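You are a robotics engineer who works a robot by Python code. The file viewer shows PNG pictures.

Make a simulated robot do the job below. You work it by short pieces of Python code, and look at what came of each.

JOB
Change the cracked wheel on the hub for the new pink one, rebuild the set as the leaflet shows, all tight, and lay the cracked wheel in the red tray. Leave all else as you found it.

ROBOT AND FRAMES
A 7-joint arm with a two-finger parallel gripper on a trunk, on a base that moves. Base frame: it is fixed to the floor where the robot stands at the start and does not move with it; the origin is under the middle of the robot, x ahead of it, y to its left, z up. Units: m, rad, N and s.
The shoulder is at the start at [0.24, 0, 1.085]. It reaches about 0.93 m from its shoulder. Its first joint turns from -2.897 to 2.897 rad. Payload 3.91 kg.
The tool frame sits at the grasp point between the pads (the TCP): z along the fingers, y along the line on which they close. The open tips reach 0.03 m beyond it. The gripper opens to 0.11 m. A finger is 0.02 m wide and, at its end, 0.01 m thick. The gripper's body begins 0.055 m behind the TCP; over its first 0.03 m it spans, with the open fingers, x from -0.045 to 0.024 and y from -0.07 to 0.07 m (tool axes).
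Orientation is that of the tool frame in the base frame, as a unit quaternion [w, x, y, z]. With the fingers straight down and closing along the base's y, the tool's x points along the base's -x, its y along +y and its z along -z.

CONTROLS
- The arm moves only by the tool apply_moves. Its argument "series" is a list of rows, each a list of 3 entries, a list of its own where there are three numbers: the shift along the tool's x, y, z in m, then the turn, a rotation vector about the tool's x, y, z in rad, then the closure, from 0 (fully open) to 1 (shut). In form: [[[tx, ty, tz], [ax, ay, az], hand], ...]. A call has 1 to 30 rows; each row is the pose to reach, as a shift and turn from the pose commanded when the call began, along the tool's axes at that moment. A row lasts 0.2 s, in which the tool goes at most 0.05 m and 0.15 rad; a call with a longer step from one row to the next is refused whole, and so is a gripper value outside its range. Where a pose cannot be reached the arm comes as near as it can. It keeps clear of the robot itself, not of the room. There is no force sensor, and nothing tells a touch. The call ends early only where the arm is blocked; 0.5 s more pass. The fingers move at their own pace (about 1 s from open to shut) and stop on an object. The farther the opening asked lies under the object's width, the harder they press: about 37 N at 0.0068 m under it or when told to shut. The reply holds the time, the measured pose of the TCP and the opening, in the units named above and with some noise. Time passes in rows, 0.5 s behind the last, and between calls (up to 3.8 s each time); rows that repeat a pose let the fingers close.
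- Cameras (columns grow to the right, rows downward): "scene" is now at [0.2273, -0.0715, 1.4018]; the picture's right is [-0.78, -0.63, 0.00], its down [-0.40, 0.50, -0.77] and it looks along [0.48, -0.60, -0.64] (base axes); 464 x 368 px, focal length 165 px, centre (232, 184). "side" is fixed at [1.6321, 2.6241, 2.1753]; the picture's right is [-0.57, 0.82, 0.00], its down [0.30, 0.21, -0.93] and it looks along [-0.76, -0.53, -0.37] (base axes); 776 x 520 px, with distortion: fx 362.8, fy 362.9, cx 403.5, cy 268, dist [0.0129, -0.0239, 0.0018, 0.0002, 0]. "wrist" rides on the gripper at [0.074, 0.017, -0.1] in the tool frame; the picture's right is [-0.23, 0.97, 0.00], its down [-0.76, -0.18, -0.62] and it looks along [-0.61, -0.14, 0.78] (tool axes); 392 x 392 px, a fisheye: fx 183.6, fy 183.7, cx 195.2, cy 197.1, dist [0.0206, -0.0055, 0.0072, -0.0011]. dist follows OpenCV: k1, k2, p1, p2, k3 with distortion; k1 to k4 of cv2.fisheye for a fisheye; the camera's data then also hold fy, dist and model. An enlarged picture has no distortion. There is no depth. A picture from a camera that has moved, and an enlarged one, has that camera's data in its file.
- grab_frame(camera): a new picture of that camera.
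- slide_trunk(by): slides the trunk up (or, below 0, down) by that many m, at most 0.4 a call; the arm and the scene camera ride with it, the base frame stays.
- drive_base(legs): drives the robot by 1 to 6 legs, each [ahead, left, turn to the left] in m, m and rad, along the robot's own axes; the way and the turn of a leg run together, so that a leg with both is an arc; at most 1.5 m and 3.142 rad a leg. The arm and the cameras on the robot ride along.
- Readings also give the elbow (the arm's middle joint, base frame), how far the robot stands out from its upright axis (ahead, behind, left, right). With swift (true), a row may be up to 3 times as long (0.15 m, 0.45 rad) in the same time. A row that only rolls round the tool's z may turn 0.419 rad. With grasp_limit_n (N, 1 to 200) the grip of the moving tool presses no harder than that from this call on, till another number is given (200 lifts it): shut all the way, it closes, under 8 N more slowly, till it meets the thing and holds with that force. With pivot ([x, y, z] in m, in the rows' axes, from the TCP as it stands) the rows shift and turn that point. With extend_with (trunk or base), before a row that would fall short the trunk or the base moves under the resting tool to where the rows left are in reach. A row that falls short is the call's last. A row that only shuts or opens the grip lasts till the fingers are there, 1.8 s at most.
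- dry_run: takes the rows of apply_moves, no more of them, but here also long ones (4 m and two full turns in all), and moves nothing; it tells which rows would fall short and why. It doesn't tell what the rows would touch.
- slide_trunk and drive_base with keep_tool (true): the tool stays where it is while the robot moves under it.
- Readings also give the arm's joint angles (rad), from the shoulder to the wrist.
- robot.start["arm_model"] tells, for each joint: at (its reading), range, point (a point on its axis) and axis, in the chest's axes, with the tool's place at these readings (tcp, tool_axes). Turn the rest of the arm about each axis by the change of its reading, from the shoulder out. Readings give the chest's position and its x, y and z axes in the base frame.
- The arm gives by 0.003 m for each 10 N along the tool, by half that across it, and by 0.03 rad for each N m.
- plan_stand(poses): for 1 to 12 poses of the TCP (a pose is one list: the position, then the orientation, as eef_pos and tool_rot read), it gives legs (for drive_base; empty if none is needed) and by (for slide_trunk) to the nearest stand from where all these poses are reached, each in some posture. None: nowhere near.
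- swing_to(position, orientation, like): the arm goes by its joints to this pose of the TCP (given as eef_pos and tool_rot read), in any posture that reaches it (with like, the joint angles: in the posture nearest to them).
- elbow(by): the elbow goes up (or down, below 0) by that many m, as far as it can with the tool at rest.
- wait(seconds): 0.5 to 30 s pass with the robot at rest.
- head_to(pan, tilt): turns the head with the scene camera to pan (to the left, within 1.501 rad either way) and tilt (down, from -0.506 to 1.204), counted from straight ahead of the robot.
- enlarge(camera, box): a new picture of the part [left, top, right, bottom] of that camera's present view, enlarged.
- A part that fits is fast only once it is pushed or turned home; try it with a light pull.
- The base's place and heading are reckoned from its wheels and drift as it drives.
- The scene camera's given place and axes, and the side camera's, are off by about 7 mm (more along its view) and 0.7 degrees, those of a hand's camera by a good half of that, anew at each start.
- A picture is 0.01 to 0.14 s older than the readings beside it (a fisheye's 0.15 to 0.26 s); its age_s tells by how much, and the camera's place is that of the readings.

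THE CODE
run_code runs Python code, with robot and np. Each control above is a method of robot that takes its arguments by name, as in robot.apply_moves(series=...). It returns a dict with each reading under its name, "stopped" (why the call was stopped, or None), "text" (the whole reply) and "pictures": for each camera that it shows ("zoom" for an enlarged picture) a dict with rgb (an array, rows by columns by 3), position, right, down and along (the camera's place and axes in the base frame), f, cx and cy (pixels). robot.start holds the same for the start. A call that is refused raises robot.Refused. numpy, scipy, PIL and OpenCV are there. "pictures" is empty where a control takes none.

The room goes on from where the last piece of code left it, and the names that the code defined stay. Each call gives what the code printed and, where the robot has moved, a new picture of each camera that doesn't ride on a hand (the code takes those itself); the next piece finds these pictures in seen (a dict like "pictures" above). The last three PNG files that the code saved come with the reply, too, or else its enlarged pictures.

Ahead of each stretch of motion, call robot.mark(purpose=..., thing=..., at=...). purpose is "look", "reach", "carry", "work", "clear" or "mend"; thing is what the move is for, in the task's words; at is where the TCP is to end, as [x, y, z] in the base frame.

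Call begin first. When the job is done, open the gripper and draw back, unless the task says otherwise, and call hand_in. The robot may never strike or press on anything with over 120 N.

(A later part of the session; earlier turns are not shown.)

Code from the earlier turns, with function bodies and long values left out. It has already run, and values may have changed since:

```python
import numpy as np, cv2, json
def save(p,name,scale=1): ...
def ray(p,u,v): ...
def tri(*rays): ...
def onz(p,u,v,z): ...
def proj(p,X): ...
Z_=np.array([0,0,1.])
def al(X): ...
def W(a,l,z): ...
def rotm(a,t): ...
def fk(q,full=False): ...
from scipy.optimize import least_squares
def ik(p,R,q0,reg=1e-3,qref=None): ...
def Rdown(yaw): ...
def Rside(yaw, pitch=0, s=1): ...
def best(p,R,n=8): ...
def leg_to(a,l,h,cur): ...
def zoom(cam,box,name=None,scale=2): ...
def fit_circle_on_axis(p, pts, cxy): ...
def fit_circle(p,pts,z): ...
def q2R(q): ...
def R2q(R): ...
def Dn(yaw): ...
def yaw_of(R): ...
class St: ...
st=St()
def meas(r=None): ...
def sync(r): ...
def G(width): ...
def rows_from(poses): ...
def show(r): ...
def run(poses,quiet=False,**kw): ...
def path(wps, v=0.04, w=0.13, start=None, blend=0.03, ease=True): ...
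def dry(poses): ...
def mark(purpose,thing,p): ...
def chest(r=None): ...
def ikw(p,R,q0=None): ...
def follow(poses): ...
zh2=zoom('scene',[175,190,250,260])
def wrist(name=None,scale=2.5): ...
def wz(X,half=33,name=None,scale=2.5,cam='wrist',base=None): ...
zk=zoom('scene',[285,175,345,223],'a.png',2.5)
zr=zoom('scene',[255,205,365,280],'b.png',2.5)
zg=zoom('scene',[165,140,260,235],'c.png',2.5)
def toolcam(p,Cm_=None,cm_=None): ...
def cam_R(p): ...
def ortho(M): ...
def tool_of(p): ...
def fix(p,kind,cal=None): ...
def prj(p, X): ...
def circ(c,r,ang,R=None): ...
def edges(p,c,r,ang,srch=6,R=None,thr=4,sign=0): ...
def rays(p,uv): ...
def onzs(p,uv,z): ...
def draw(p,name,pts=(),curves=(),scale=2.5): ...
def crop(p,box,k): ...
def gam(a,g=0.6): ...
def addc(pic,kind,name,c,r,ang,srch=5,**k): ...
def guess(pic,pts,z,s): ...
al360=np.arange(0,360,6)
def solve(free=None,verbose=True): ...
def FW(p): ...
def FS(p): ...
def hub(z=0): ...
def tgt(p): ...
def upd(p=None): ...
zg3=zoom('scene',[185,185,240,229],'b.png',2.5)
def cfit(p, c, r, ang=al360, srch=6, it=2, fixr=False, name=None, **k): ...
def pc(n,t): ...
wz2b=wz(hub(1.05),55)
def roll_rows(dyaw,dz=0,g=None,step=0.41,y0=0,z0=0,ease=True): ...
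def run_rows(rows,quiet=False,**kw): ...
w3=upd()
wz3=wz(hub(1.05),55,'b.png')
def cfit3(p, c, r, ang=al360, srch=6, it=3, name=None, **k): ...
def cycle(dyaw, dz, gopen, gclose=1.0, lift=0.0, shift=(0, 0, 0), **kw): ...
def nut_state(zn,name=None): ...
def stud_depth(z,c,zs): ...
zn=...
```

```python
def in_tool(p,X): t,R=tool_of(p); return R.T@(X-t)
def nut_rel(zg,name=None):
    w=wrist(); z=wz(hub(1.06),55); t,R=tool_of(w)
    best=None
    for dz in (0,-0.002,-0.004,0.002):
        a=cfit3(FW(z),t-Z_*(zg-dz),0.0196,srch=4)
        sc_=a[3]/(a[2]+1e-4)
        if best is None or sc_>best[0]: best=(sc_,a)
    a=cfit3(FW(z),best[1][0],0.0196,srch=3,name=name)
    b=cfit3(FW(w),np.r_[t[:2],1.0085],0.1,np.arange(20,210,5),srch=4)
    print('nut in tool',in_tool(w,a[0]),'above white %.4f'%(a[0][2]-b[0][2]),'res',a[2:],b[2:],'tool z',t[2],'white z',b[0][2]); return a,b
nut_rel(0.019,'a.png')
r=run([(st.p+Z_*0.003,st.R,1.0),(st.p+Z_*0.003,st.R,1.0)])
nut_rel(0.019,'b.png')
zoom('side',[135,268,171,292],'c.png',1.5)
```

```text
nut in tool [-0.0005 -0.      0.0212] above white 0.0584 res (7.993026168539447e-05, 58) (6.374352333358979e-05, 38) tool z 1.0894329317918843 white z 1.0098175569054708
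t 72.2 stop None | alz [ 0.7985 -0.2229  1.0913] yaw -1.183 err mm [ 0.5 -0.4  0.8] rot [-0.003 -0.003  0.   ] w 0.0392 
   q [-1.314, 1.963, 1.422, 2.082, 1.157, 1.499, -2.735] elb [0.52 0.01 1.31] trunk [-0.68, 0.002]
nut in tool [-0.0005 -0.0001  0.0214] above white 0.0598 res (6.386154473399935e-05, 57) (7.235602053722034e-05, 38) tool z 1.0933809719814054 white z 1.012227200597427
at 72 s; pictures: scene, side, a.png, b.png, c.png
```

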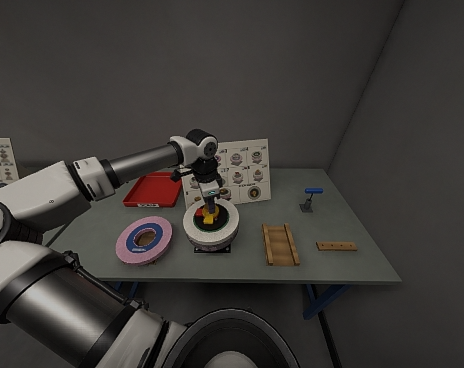

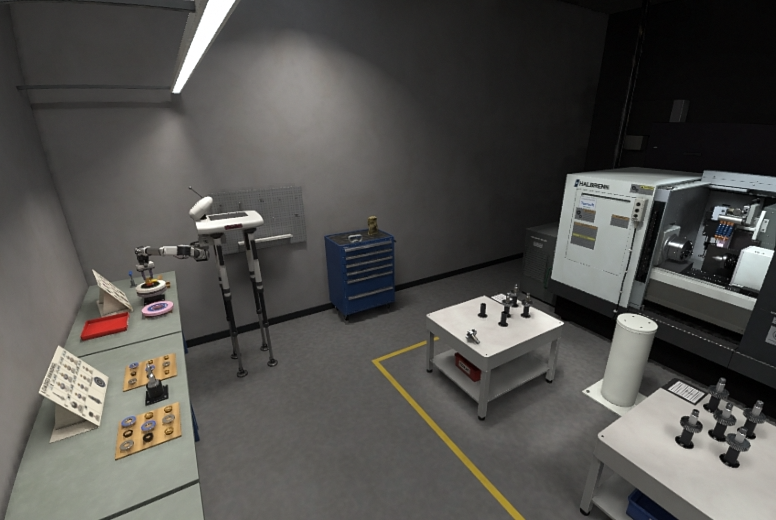

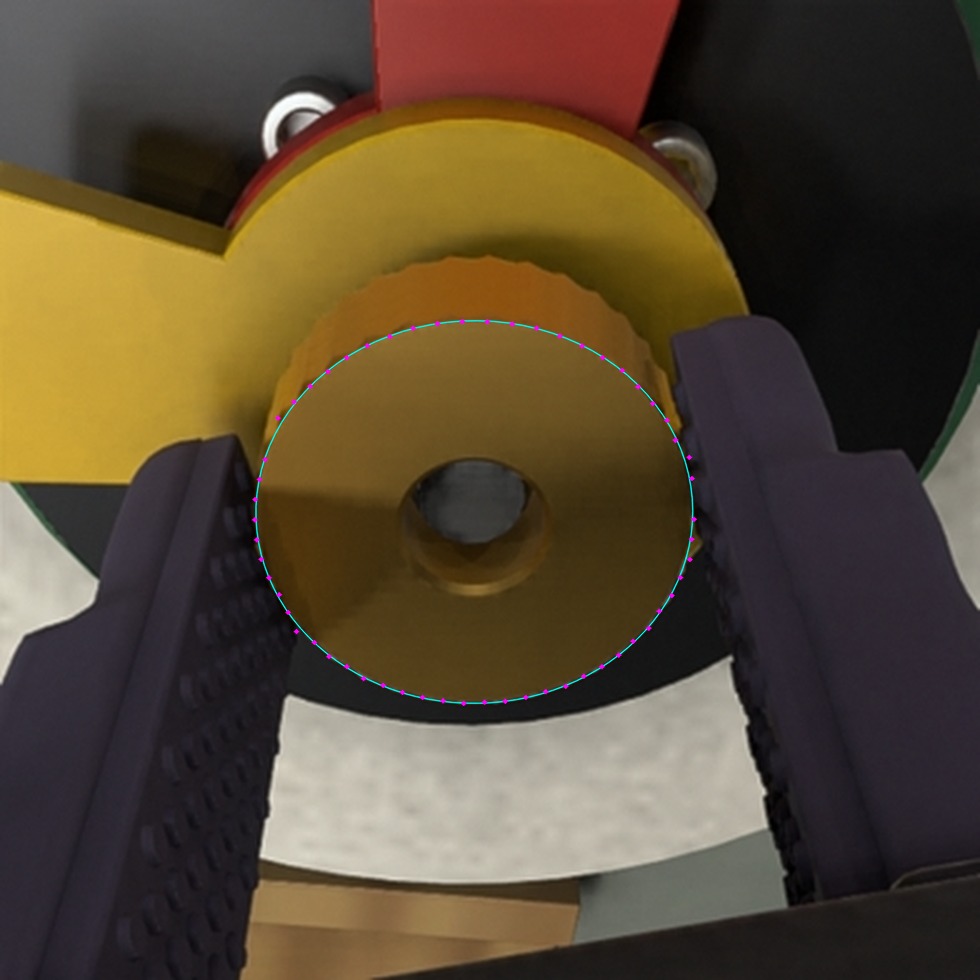

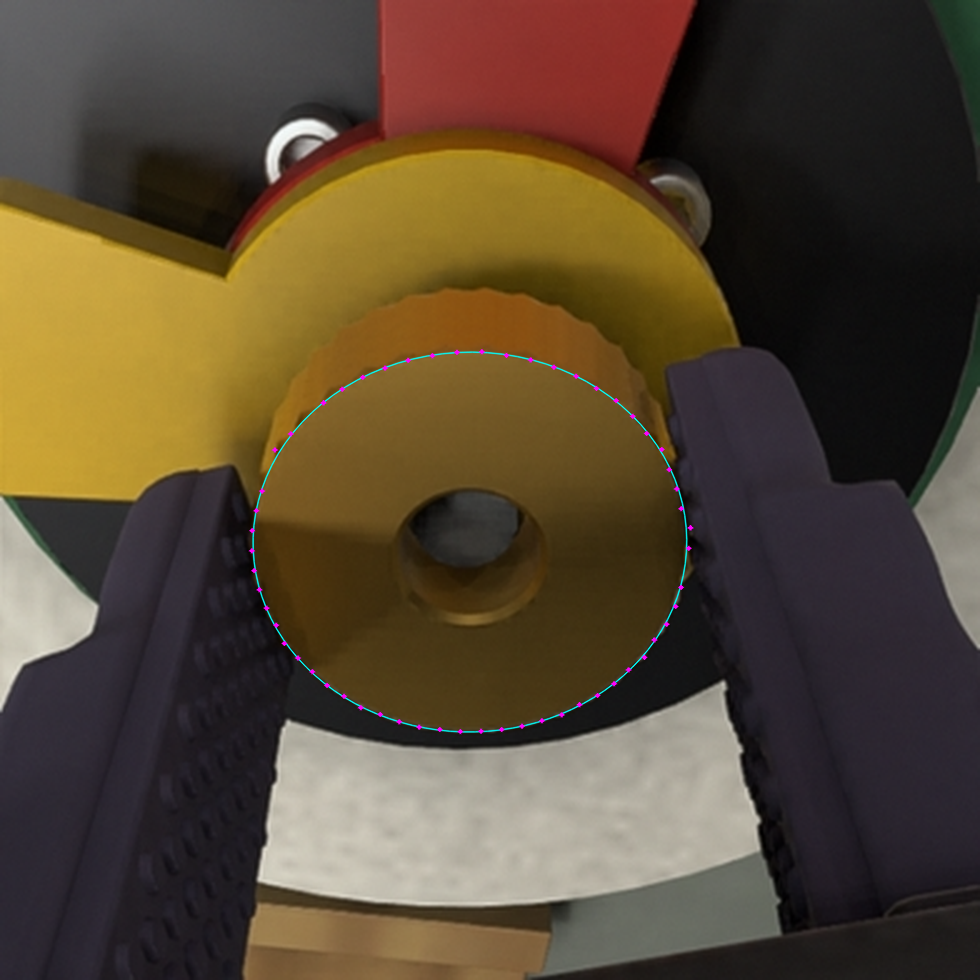

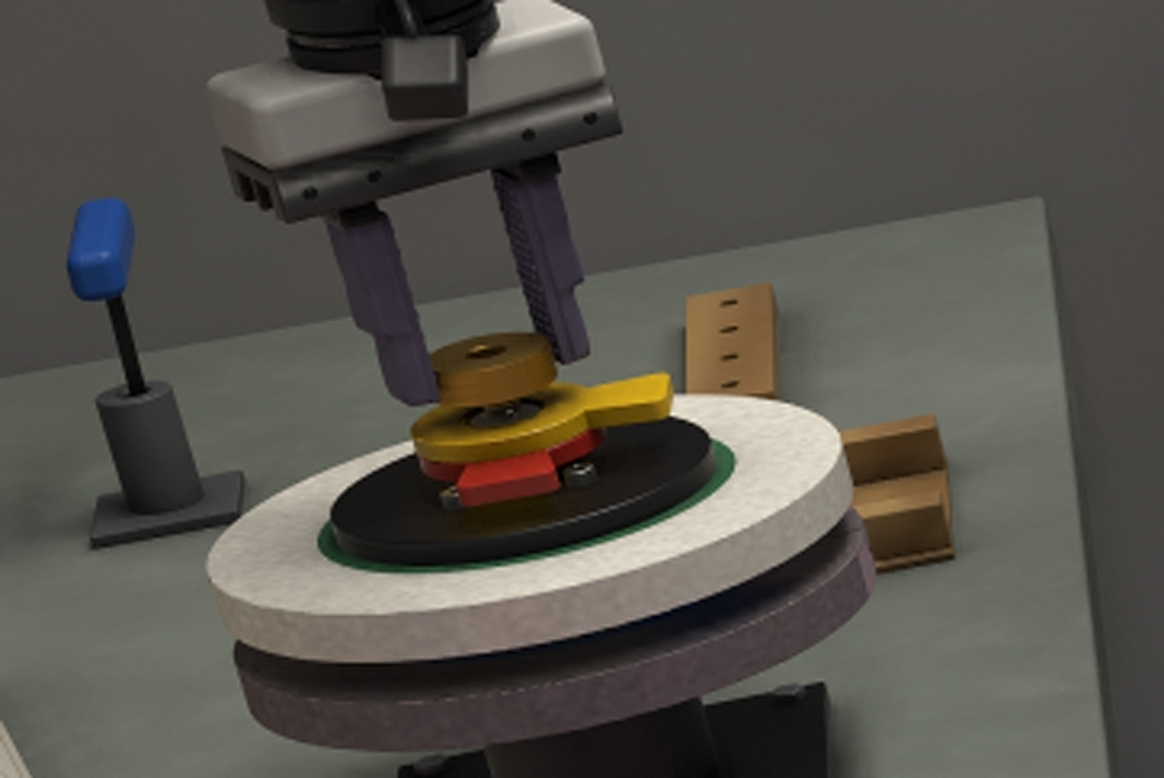

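```python
def P_(p,uv,z,s=2.5,kind='s'): return al(onzs(fix(p,kind),np.array(uv,float)/s,z)[0])
# bench height from the hub plate's lower front edge (plate is 0.14 square about the axis)
for z in (0.874,0.877,0.88):
    print(z,P_(zh2,(338,828),z),P_(zh2,(817,833),z))
ZB=0.877
print('cradle base',P_(zr,(124,707),ZB),P_(zr,(474,710),ZB),P_(zr,(66,288),ZB+0.003))
for z in (0.897,0.9,0.903): print('rails',z,P_(zr,(148,678),z),P_(zr,(193,678),z),P_(zr,(431,680),z),P_(zr,(475,680),z),P_(zr,(82,256),z))
print('rail foot',P_(zr,(140,702),ZB+0.003),P_(zr,(418,704),ZB+0.003))
print('strip foot',P_(zr,(670,549),ZB),P_(zr,(1070,552),ZB))
for z in (0.893,0.897): print('strip top',z,P_(zr,(684,531),z),P_(zr,(1084,535),z),P_(zr,(652,451),z))
print('key base',P_(zk,(338,716),ZB),P_(zk,(543,717),ZB),P_(zk,(283,556),ZB+0.005))
for z in (0.92,0.93,0.94): print('holder top',z,P_(zk,(471,488),z))
for z in (0.99,1.0,1.01): print('handle top',z,P_(zk,(408,270),z),P_(zk,(728,270),z))
print('edge',P_(zr,(10,849),ZB),P_(zr,(1150,866),ZB))
print('leaflet',P_(zg,(1145,577),ZB),P_(zh2,(838,197),ZB))
```

```text
0.874 [ 0.7336 -0.1507  0.874 ] [ 0.7325 -0.2913  0.874 ]
0.877 [ 0.7321 -0.1514  0.877 ] [ 0.7309 -0.2913  0.877 ]
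0.88 [ 0.7305 -0.1521  0.88  ] [ 0.7294 -0.2914  0.88  ]
cradle base [ 0.6839 -0.4223  0.877 ] [ 0.6832 -0.5414  0.877 ] [ 0.8523 -0.4241  0.88  ]
rails 0.897 [ 0.6847 -0.4278  0.897 ] [ 0.6847 -0.4428  0.897 ] [ 0.6843 -0.5221  0.897 ] [ 0.6843 -0.5368  0.897 ] [ 0.8557 -0.4293  0.897 ]
rails 0.9 [ 0.6833 -0.4271  0.9   ] [ 0.6833 -0.4421  0.9   ] [ 0.6829 -0.521   0.9   ] [ 0.683  -0.5356  0.9   ] [ 0.8535 -0.4286  0.9   ]
rails 0.903 [ 0.6819 -0.4265  0.903 ] [ 0.682  -0.4414  0.903 ] [ 0.6816 -0.5199  0.903 ] [ 0.6816 -0.5344  0.903 ] [ 0.8513 -0.428   0.903 ]
rail foot [ 0.6842 -0.4274  0.88  ] [ 0.6839 -0.5218  0.88  ]
strip foot [ 0.741  -0.6308  0.877 ] [ 0.7403 -0.7761  0.877 ]
strip top 0.893 [ 0.7394 -0.6298  0.893 ] [ 0.7382 -0.7723  0.893 ] [ 0.7709 -0.6306  0.893 ]
strip top 0.897 [ 0.7372 -0.6276  0.897 ] [ 0.7361 -0.7691  0.897 ] [ 0.7685 -0.6283  0.897 ]
key base [ 0.9332 -0.6301  0.877 ] [ 0.9329 -0.6807  0.877 ] [ 0.9823 -0.6303  0.882 ]
holder top 0.92 [ 0.9698 -0.6631  0.92  ]
holder top 0.93 [ 0.9601 -0.6567  0.93  ]
holder top 0.94 [ 0.9503 -0.6503  0.94  ]
handle top 0.99 [ 0.9726 -0.6286  0.99  ] [ 0.9726 -0.7033  0.99  ]
handle top 1.0 [ 0.9614 -0.622   1.    ] [ 0.9614 -0.6952  1.    ]
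handle top 1.01 [ 0.9502 -0.6154  1.01  ] [ 0.9503 -0.6871  1.01  ]
edge [ 0.639  -0.3786  0.877 ] [ 0.6352 -0.7418  0.877 ]
leaflet [ 1.0177 -0.4954  0.877 ] [ 0.9809 -0.2964  0.877 ]
at 72 s; pictures: none, as the robot has not moved
```

```python
ZB=0.878
st.yaw=5.1; st.off=W(0.0015,0,0.0005)
def tpath(wps,v=0.04,w=0.33,blend=0.03,settle=False,vend=None):
    # top-down waypoints (p, yaw, g), yaw unwrapped; returns list of (p,yaw,g)
    P=[(st.p,st.yaw,st.g)]+list(wps); X=[]
    for a,b in zip(P[:-1],P[1:]):
        vv=b[3] if len(b)>3 else v
        T=max(np.linalg.norm(b[0]-a[0])/vv,abs(b[1]-a[1])/w,0.3); n=max(int(np.ceil(T*20)),2)
        A=np.r_[a[0],a[1],a[2]];B=np.r_[b[0],b[1],b[2]]
        X+= [A+(B-A)*s for s in np.arange(n)/n]
    X.append(np.r_[P[-1][0],P[-1][1],P[-1][2]]); X=np.array(X)
    k=int(blend/v*20)
    if k>1 and len(wps)>1:
        Y=X.copy()
        for i in range(len(X)):
            kk=min(k,i,len(X)-1-i); Y[i]=X[i-kk:i+kk+1].mean(0)
        X=Y
    N=len(X)-1; n=int(np.ceil(N/20))
    sp=np.ones(1) if n<2 else np.array([0.5]+[1.0]*(n-1)+[0.5]) if n<4 else np.array([0.5]+[1.0]*(n-1)+[0.6,0.25])
    idx=np.round(np.cumsum(sp)/sp.sum()*N).astype(int)
    out=[(X[i,:3],X[i,3],X[i,4]) for i in idx]
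    if settle: out.append(out[-1])
    return out
def trows(ch): return [[[float(v) for v in st.R.T@(p-st.p)],[0.,0.,float(-(y-st.yaw))],float(np.clip(g,0,1))] for p,y,g in ch]
def trun(ps,quiet=False,**kw):
    nch=int(np.ceil(len(ps)/30)); m=int(np.ceil(len(ps)/nch)) if nch>2 else 30
    for i in range(0,len(ps),m):
        ch=ps[i:i+m]; r=run_rows(trows(ch),quiet=True,**kw)
        if r['stopped']:
            st.yaw=st.yaw_guess=ch[-1][1]+((yaw_of(st.R)-ch[-1][1]+np.pi)%(2*np.pi)-np.pi); return r
        st.yaw=ch[-1][1]
    if not quiet: show(r)
    return r
def tdry(ps):
    k=max(1,int(np.ceil(len(ps)/30))); print(robot.dry_run(series=trows(ps[::-1][::k][::-1]))['text'])
def T(a,l,z): return tgt(W(a,l,z))
NUT=(0.69,-0.65); Y=np.pi/2
p0=st.p.copy()
ps=tpath([(p0+Z_*0.035,5.1,1,0.02),(T(0.76,-0.42,1.11),3.6,1),(T(0.69,-0.65,0.97),Y,1),(T(0.69,-0.65,0.925),Y,1,0.025),(T(0.69,-0.65,ZB+0.0374),Y,1,0.008)],blend=0.02)
print(len(ps)); tdry(ps)
mark('carry','knurled nut',T(0.69,-0.65,ZB+0.0374))
r=trun(ps)
wz(W(0.69,-0.65,0.89),55,'a.png'); wz(W(0.69,-0.65,0.89),24,'b.png',cam='scene',base=None)
```

```text
19
every row is in reach
Traceback (most recent call last):
  File "code28", line 43, in <module>
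    r=trun(ps)
  File "code28", line 29, in trun
    ch=ps[i:i+m]; r=run_rows(trows(ch),quiet=True,**kw)
                    ~~~~~~~~^^^^^^^^^^^^^^^^^^^^^^^^^^^
  File "code22", line 9, in run_rows
    r=robot.apply_moves(series=rows,**kw); st.last=r
Refused: row 3 steps farther than a row can; nothing moved
at 72 s; pictures: scene, side
```

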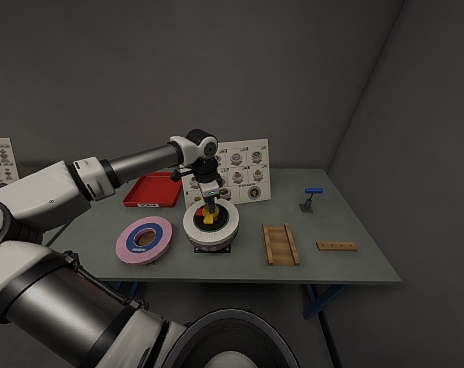

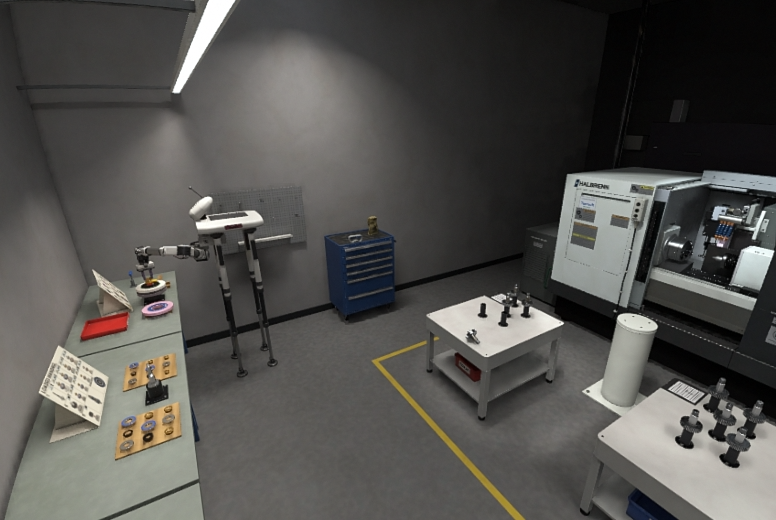

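```python
tpath.__defaults__=(0.04,0.14,0.03,False,None)
Y=np.pi
ps=tpath([(p0+Z_*0.035,5.0,1,0.02),(T(0.76,-0.42,1.11),4.15,1),(T(0.69,-0.65,0.97),Y,1),(T(0.69,-0.65,0.925),Y,1,0.025),(T(0.69,-0.65,ZB+0.0374),Y,1,0.008)],blend=0.02)
print(len(ps)); tdry(ps)
mark('carry','knurled nut',T(0.69,-0.65,ZB+0.0374))
r=trun(ps)
wz(W(0.69,-0.65,0.89),55,'a.png'); wz(W(0.69,-0.65,0.89),24,'b.png',cam='scene',base=None)
```

```text
21
every row is in reach
t 76.8 stop None | alz [ 0.6878 -0.6496  0.9168] yaw 3.140 err mm [-0.7  0.4  1.9] rot [-0.002 -0.002 -0.002] w 0.0392 
   q [-0.099, 1.663, 1.747, 1.995, 1.56, 1.372, -1.881] elb [ 0.76 -0.3   1.19] trunk [-0.68, 0.002]
at 77 s; pictures: scene, side, a.png, b.png
```

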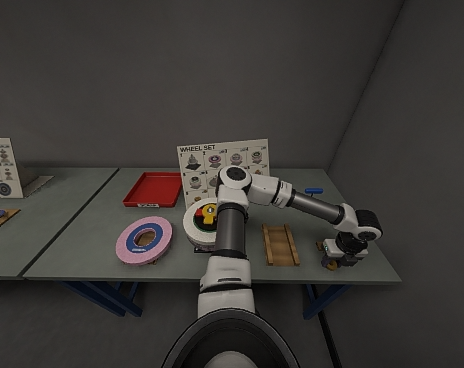

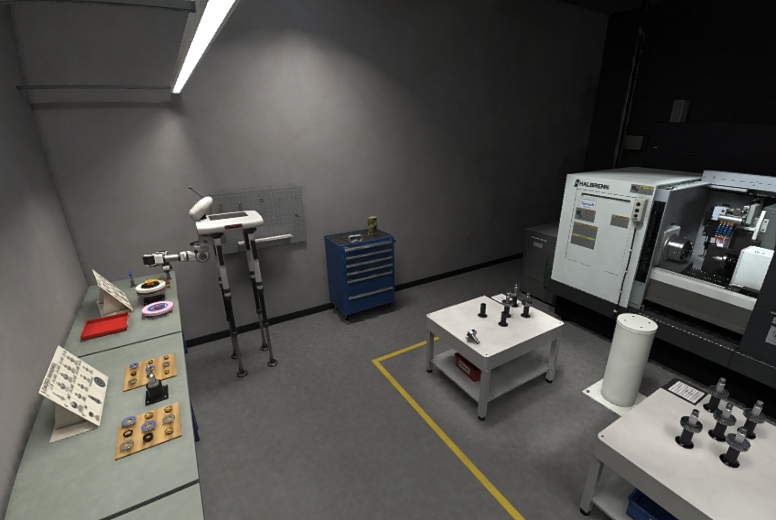

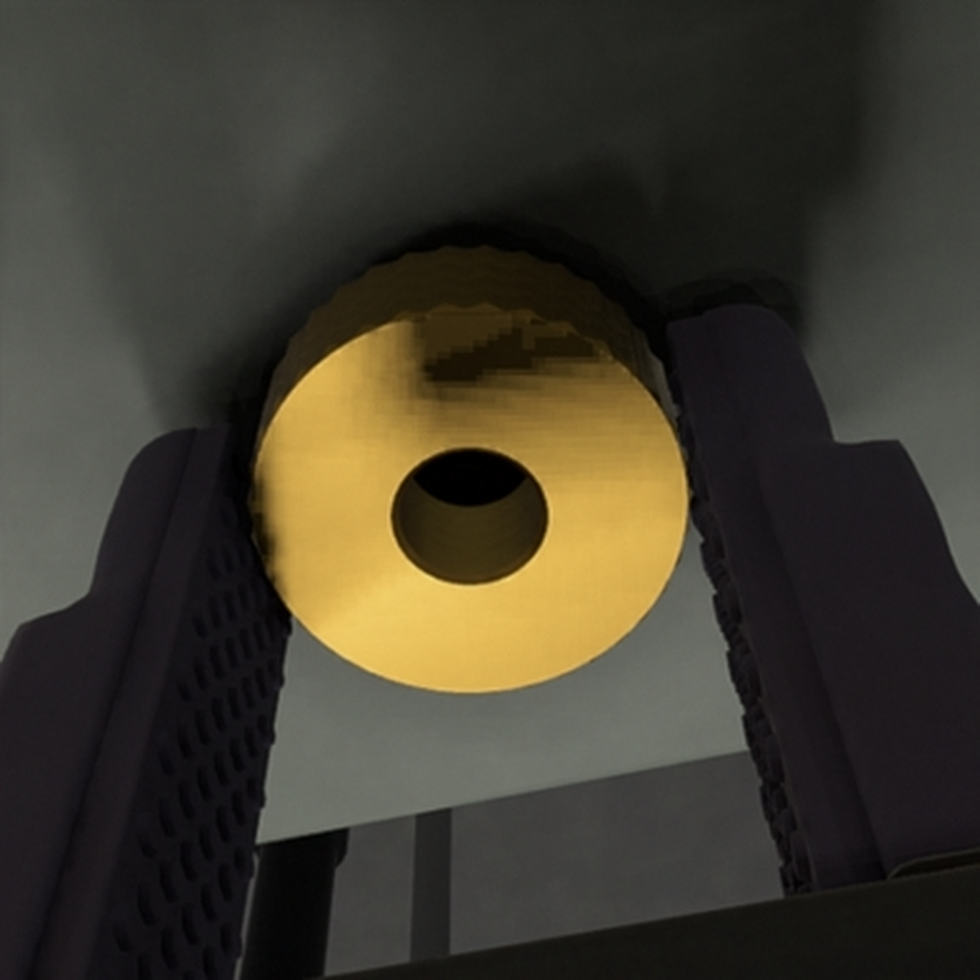

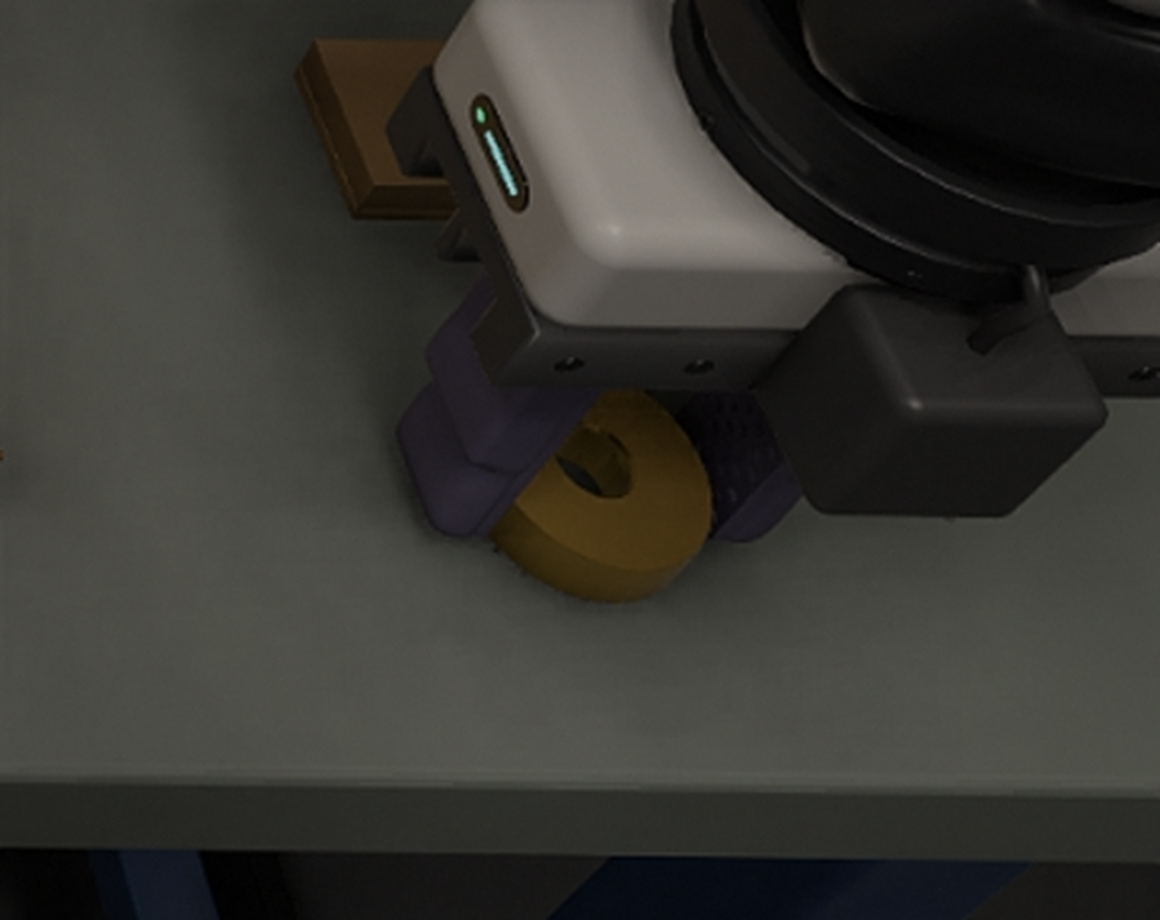

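```python
mark('clear','knurled nut',st.p+Z_*0.04)
r=trun([(st.p,st.yaw,G(0.052))],quiet=True)
w=wrist(); z=wz(W(0.69,-0.65,0.89),55); a=cfit3(FW(z),tool_of(w)[0]-Z_*0.0214,0.0196,srch=6); print('nut after release',in_tool(w,a[0]),al(a[0]),a[2:],al(st.p))
NUTP=(st.p.copy(),st.yaw)
Y=np.pi/2
ya=0.7997-0.0115
mark('reach','yellow weight',T(ya,-0.2222,1.067))
ps=tpath([(st.p+Z_*0.05,np.pi,G(0.06),0.03),(T(0.74,-0.46,1.10),2.3,G(0.09)),(T(ya,-0.2222,1.115),Y,G(0.1)),(T(ya,-0.2222,1.10),Y,G(0.1),0.02)],blend=0.02,settle=True)
r=trun(ps)
w4=upd(); wz4=wz(hub(1.04),60,'a.png'); zoom('scene',[185,185,240,229],'b.png',2.5)
```

```text
nut after release [-0.0002  0.0001  0.0244] [ 0.6889 -0.6485  0.8925] (3.0395757710102028e-05, 57) [ 0.6885 -0.65    0.9149]
t 81.4 stop None | alz [ 0.7889 -0.2219  1.1   ] yaw 1.573 err mm [2.2 0.3 0.5] rot [0.    0.    0.002] w 0.1004 
   q [-1.3, 1.796, 1.307, 2.103, 1.243, 1.677, 0.723] elb [0.53 0.02 1.26] trunk [-0.68, 0.002]
tool [ 0.7881 -0.2223  1.1009] off [ 1.4 -0.1  1.4] tilt [ 0.0017 -0.0004  0.0033]
at 81 s; pictures: scene, side, a.png, b.png
```

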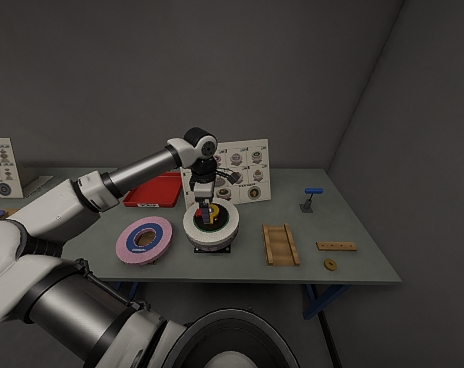

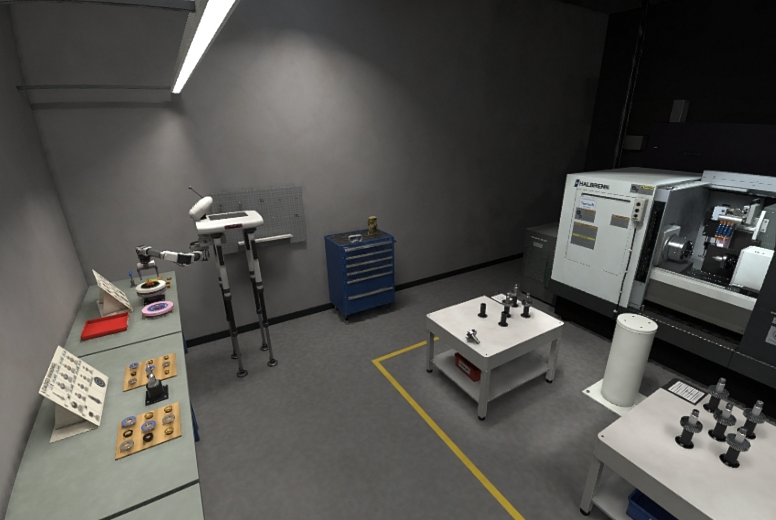

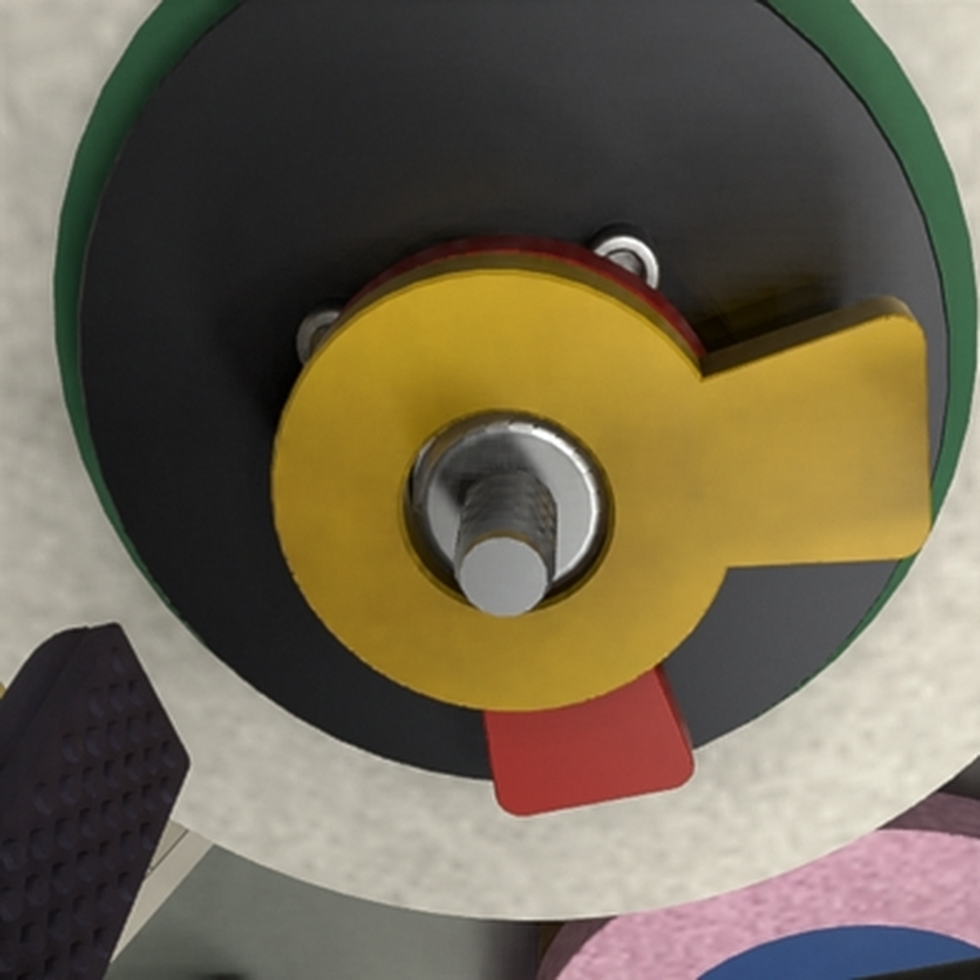

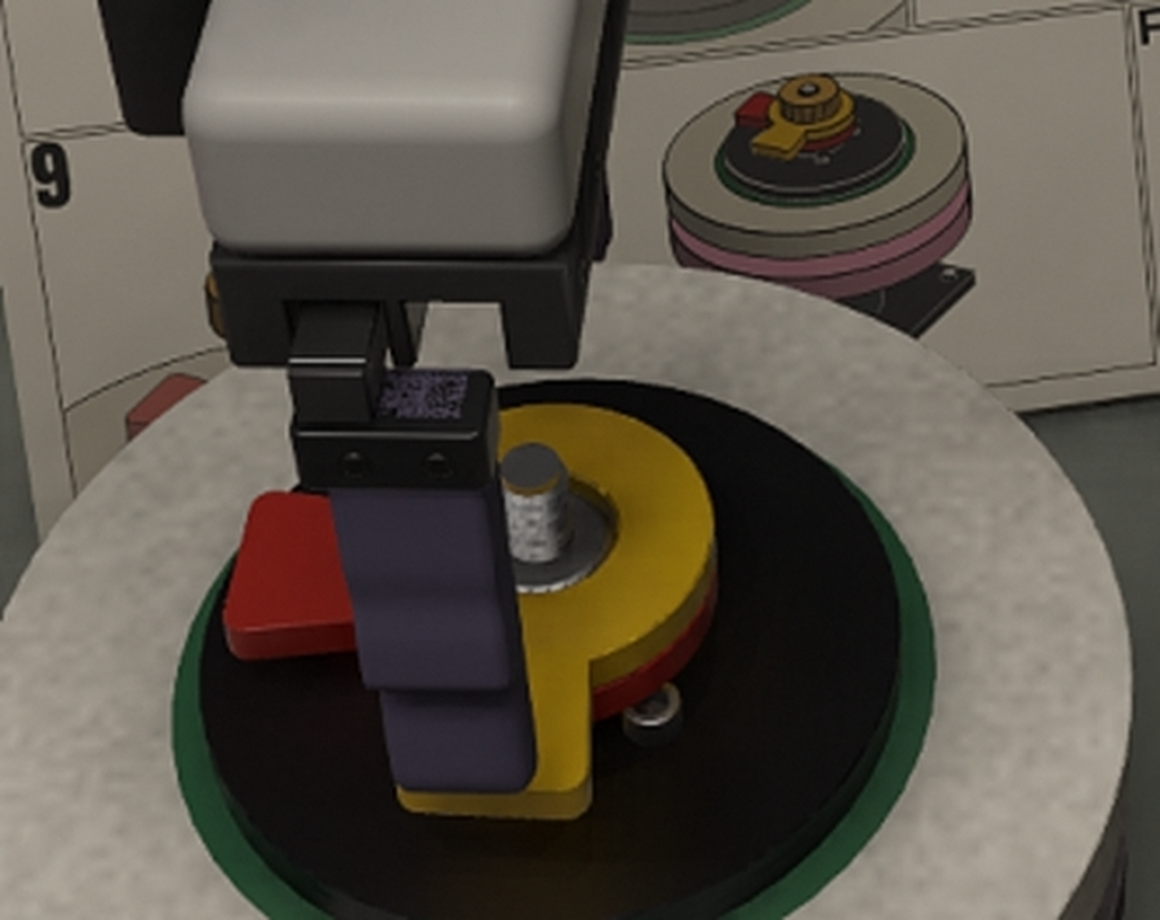

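```python
def hubfit(w,z=None,ang=al360,name=None):
    # hub axis and white-top height from the white wheel's rim in a full wrist picture
    t,R=tool_of(w); cam=al(np.array(w['position'])-hub()); a0=np.degrees(np.arctan2(cam[1],cam[0]))
    return cfit3(FW(w),hub(1.0085),0.1,a0+np.arange(-100,101,4),srch=4,name=name)
def zfit(p,cxy,r,z,ang,srch=4,name=None):
    # radius and height of a circle on a known axis
    for i in range(3):
        e=edges(p,np.r_[cxy[:2],z],r,np.radians(ang),srch if i==0 else 3)
        s=least_squares(lambda v:np.linalg.norm(onzs(p,e,v[1])[:,:2]-cxy[:2],axis=1)-v[0],[r,z],loss='cauchy',f_scale=0.0002,x_scale=1e-3); r,z=s.x
    if name: draw(p,name,[e],[circ(np.r_[cxy[:2],z],r,np.linspace(0,6.29,100))])
    return r,z,np.median(abs(s.fun)),len(e)
hb=hubfit(w4,name='b.png'); pc('white',hb)
fa=cfit3(FW(wz4),hub(1.0183),0.06,np.r_[-180:180:4],srch=5); pc('flange',fa)
print('yel',zfit(FW(wz4),hb[0],0.029,1.044,np.r_[-140:140:5],6,'a.png'))
print('yel bore',zfit(FW(wz4),hb[0],0.0137,1.044,al360,4))
print('stud',zfit(FW(wz4),hb[0],0.0049,1.061,al360,4))
print('tab',[al(x-hb[0]) for x in onzs(FW(wz4),np.array([(924,340),(930,520),(703,378),(725,568)])/2.5,1.044)])
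```

```text
white [ 0.798  -0.2221  1.0088] r 0.1000 res 0.05mm n 46
flange [ 0.7983 -0.2218  1.0182] r 0.0600 res 0.10mm n 58
yel (np.float64(0.029453360387528698), np.float64(1.0441945061746214), np.float64(0.00023431343331534703), 56)
yel bore (np.float64(0.013212442431391747), np.float64(1.0444760621894442), np.float64(0.0001424688465408424), 51)
stud (np.float64(0.005007472521764851), np.float64(1.060905054676874), np.float64(8.680359869282957e-05), 57)
tab [array([-0.0521, -0.0099,  0.0352]), array([-0.0512,  0.0127,  0.0352]), array([-0.0264, -0.0114,  0.0352]), array([-0.0249,  0.0134,  0.0352])]
at 81 s; pictures: b.png, a.png
```

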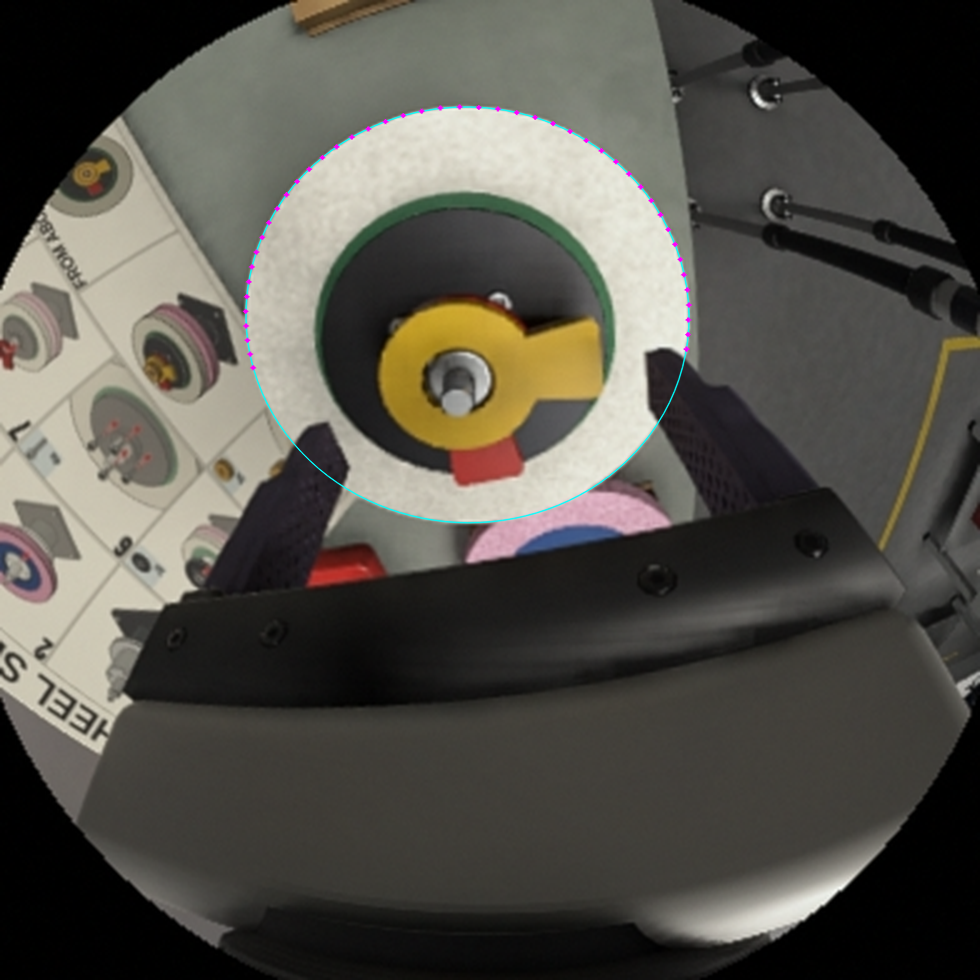

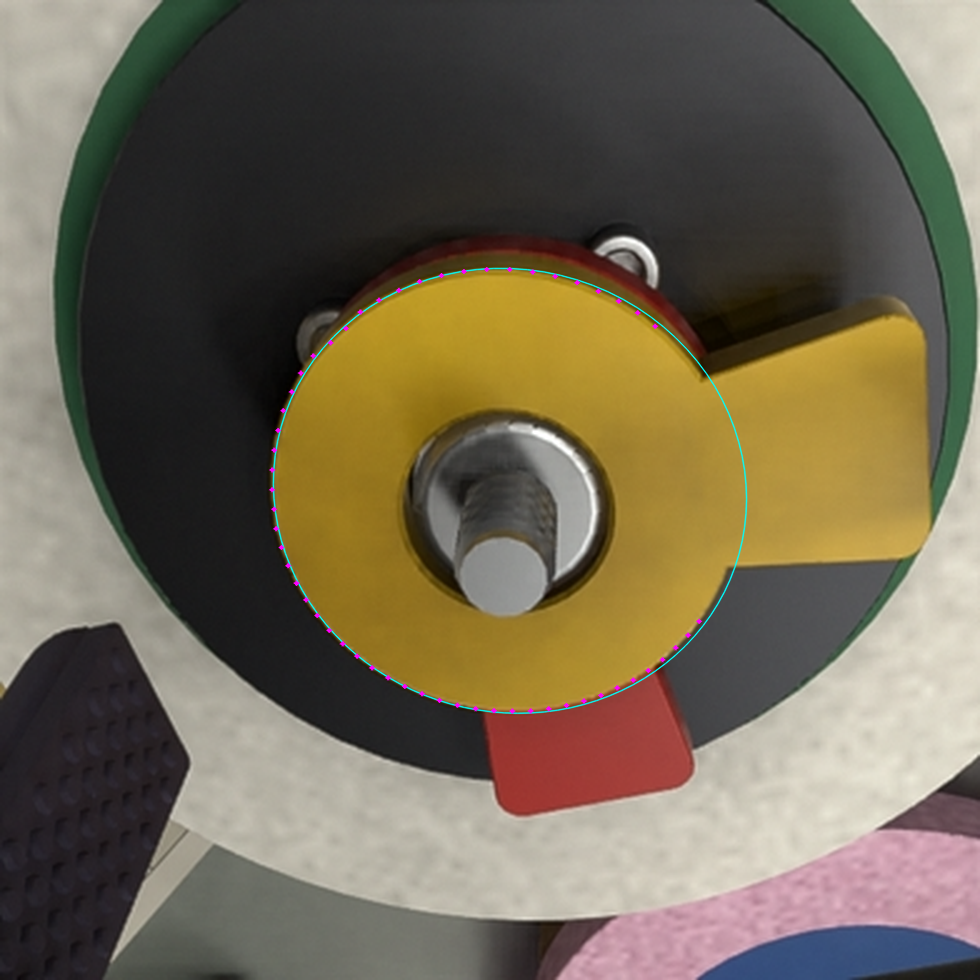

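```python
ZC=0.8755   # bench height in commanded coordinates
def rel_move(w,target): # commanded point that brings the tool to a point measured in picture w
    return st.p+(np.asarray(target)-tool_of(w)[0])
g=rel_move(w4,hb[0]*[1,1,0]+W(-0.0112,0.0004,1.0678))
r=trun(tpath([(g,np.pi/2+0.0,G(0.096),0.015)])+[(g,np.pi/2,G(0.06))])
YG=(st.p.copy(),st.yaw)
wz(hub(1.04),60,'a.png')
mark('carry','yellow weight',W(0.843,-0.64,ZC+0.031))
r=trun(tpath([(g+Z_*0.012,st.yaw,st.g,0.008),(g+Z_*0.04,st.yaw,st.g,0.02)],blend=0,settle=True))
w5=upd(); wz5=wz(hub(1.06),70,'b.png'); zoom('side',[135,268,171,292],'c.png',1.5)
```

```text
t 83.2 stop None | alz [ 0.7863 -0.2228  1.0654] yaw 1.573 err mm [ 0.9 -1.2 -1. ] rot [0.    0.    0.002] w 0.0806 
   q [-1.306, 1.758, 1.37, 2.142, 1.306, 1.635, 0.709] elb [0.53 0.03 1.24] trunk [-0.68, 0.002]
t 84.4 stop None | alz [ 0.7863 -0.2224  1.1077] yaw 1.573 err mm [ 0.9 -0.8  1.3] rot [0.    0.    0.002] w 0.0806 
   q [-1.304, 1.805, 1.288, 2.1, 1.225, 1.688, 0.723] elb [0.52 0.03 1.26] trunk [-0.68, 0.002]
tool [ 0.7871 -0.2217  1.1076] off [ 1.7 -0.1  1.3] tilt [ 0.0033 -0.0004  0.0031]
at 84 s; pictures: scene, side, a.png, b.png, c.png
```

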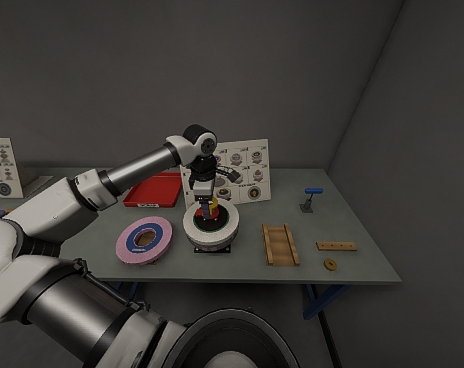

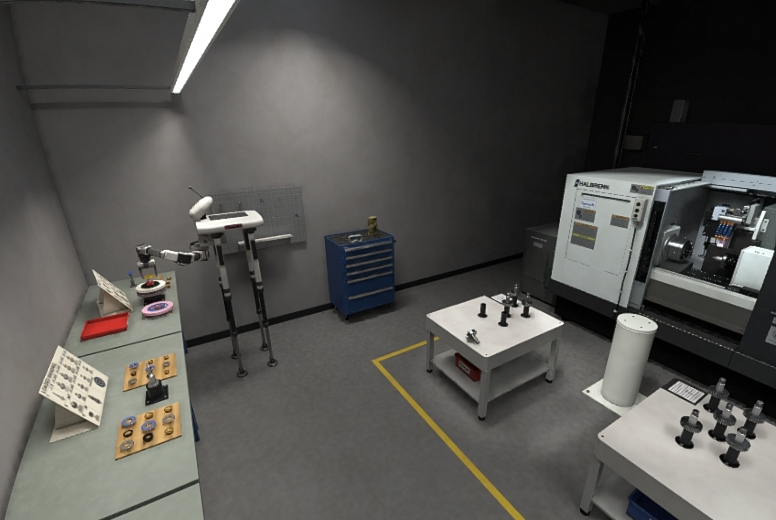

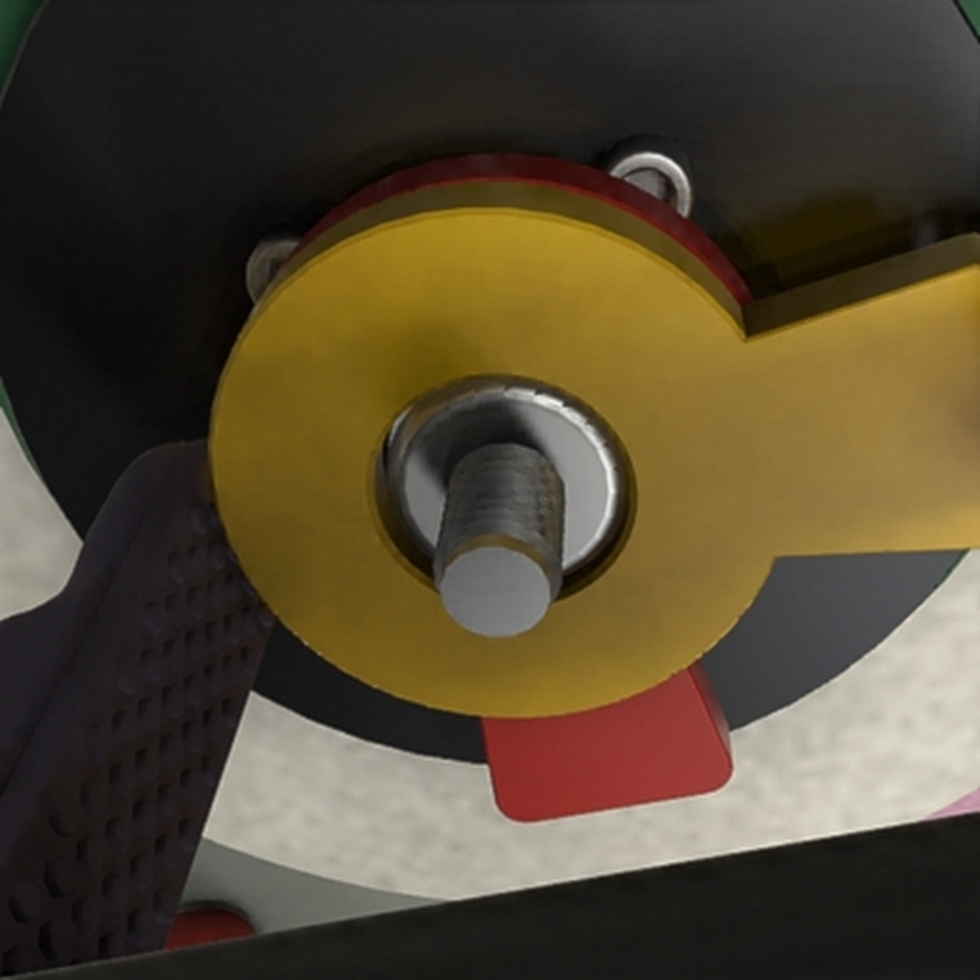

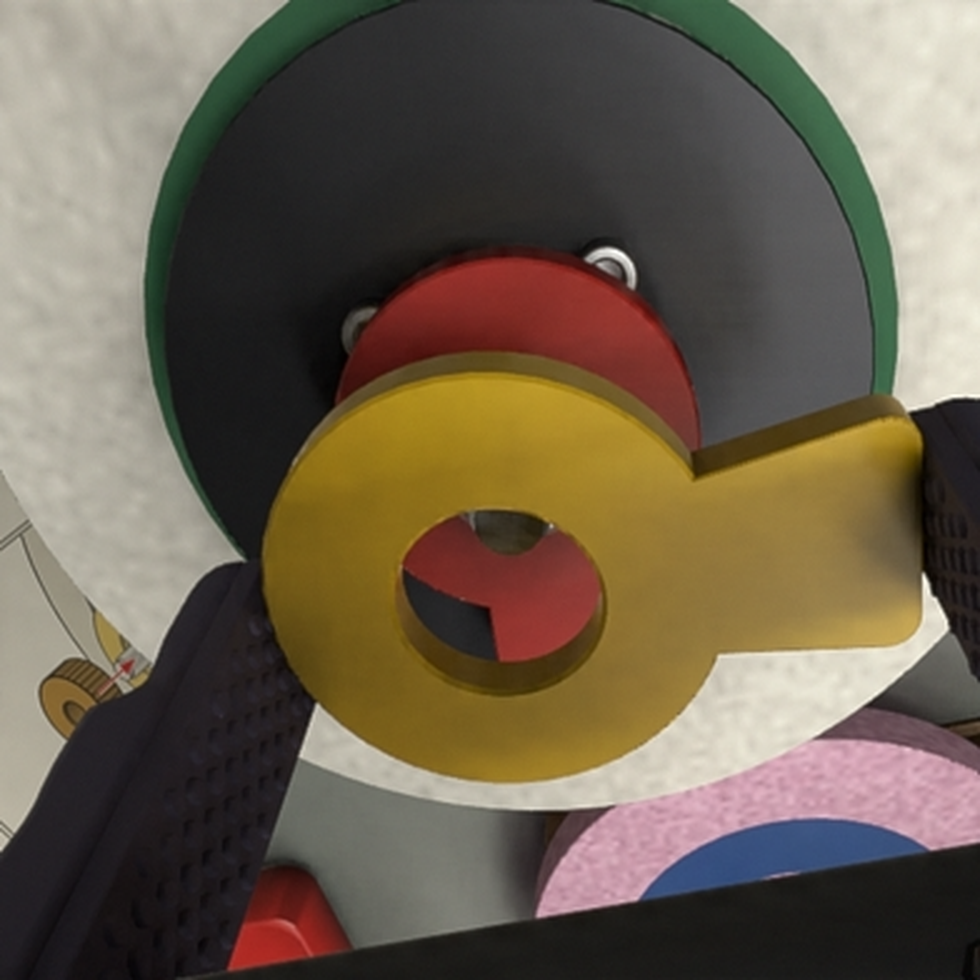

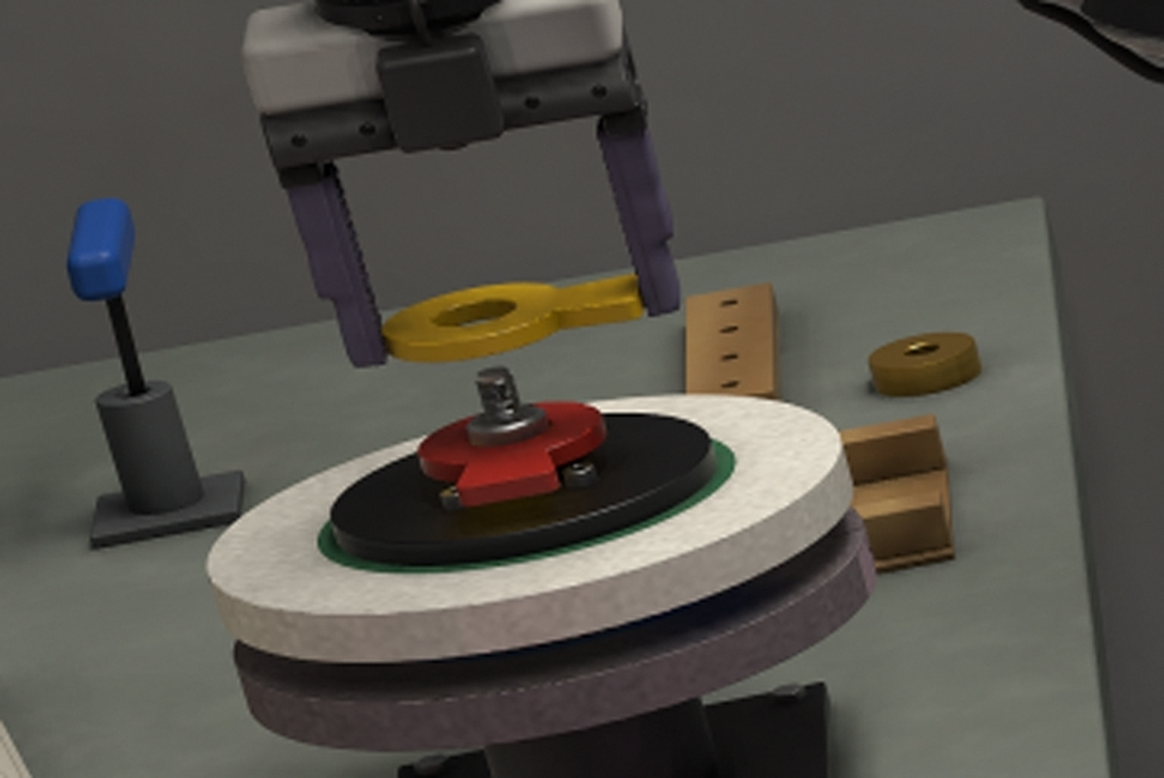

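```python
t5,R5=tool_of(w5)
a=cfit3(FW(wz5),t5+R5@np.array([0,-0.0115,0.0235]),0.029,np.r_[-140:140:5],srch=6); yin=in_tool(w5,a[0]); print('yellow in tool',yin,a[2:])
zp=ZC+max(yin[2]+0.008,0.030)+0.0003
pY=W(0.843,-0.645,zp); Y=np.pi/2
ps=tpath([(W(0.80,-0.42,1.10),Y,st.g),(W(0.843,-0.645,1.0),Y,st.g),(pY+Z_*0.012,Y,st.g,0.03),(pY,Y,st.g,0.008)],blend=0.025)
r=trun(ps)
YP=(st.p.copy(),st.yaw)
mark('clear','yellow weight',st.p+Z_*0.05)
r=trun([(st.p,Y,G(0.094))],quiet=True)
w=wrist(); z=wz(pY-Z_*0.025,70,'a.png'); t,R=tool_of(w); a=cfit3(FW(z),t+R@yin,0.029,np.r_[-140:140:5],srch=6); print('after release',in_tool(w,a[0]),a[2:])
gr_=W(0.7975,-0.2222+0.0115,1.059)
mark('reach','red weight',gr_)
ps=tpath([(st.p+Z_*0.07,Y,G(0.096),0.03),(W(0.81,-0.45,1.09),0.8,G(0.096)),(gr_+Z_*0.05,0,G(0.096)),(gr_+Z_*0.035,0,G(0.096),0.02)],blend=0.02,settle=True)
r=trun(ps)
w6=upd(); wz6=wz(hub(1.036),60,'b.png')
hb=hubfit(w6); pc('white',hb)
print('red',zfit(FW(wz6),hb[0],0.029,1.0363,np.r_[130:410:5],6,'c.png'))
```

```text
yellow in tool [ 0.0004 -0.0118  0.0214] (4.8318800132198664e-05, 54)
t 88.2 stop None | alz [ 0.8432 -0.6463  0.9101] yaw 1.576 err mm [ 0.2 -1.3  4.3] rot [-0.001 -0.002  0.005] w 0.0806 
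   q [-0.098, 1.67, 1.801, 1.564, 1.468, 1.342, 0.129] elb [ 0.76 -0.3   1.19] trunk [-0.68, 0.002]
after release [ 0.0002 -0.013   0.024 ] (5.257184105779411e-05, 55)
t 92.8 stop None | alz [ 0.7974 -0.2099  1.0953] yaw -0.002 err mm [-0.1  0.8  1.3] rot [-0.006 -0.001 -0.002] w 0.0954 
   q [-1.297, 1.765, 1.309, 2.065, 1.271, 1.7, 2.334] elb [0.53 0.03 1.24] trunk [-0.68, 0.002]
tool [ 0.7979 -0.2098  1.0956] off [0.4 0.9 1.6] tilt [-0.0055 -0.0008 -0.0025]
white [ 0.798  -0.2225  1.0087] r 0.1000 res 0.07mm n 48
red (np.float64(0.02935034841583473), np.float64(1.035589864022472), np.float64(6.747828729330475e-05), 56)
at 93 s; pictures: scene, side, a.png, b.png, c.png
```

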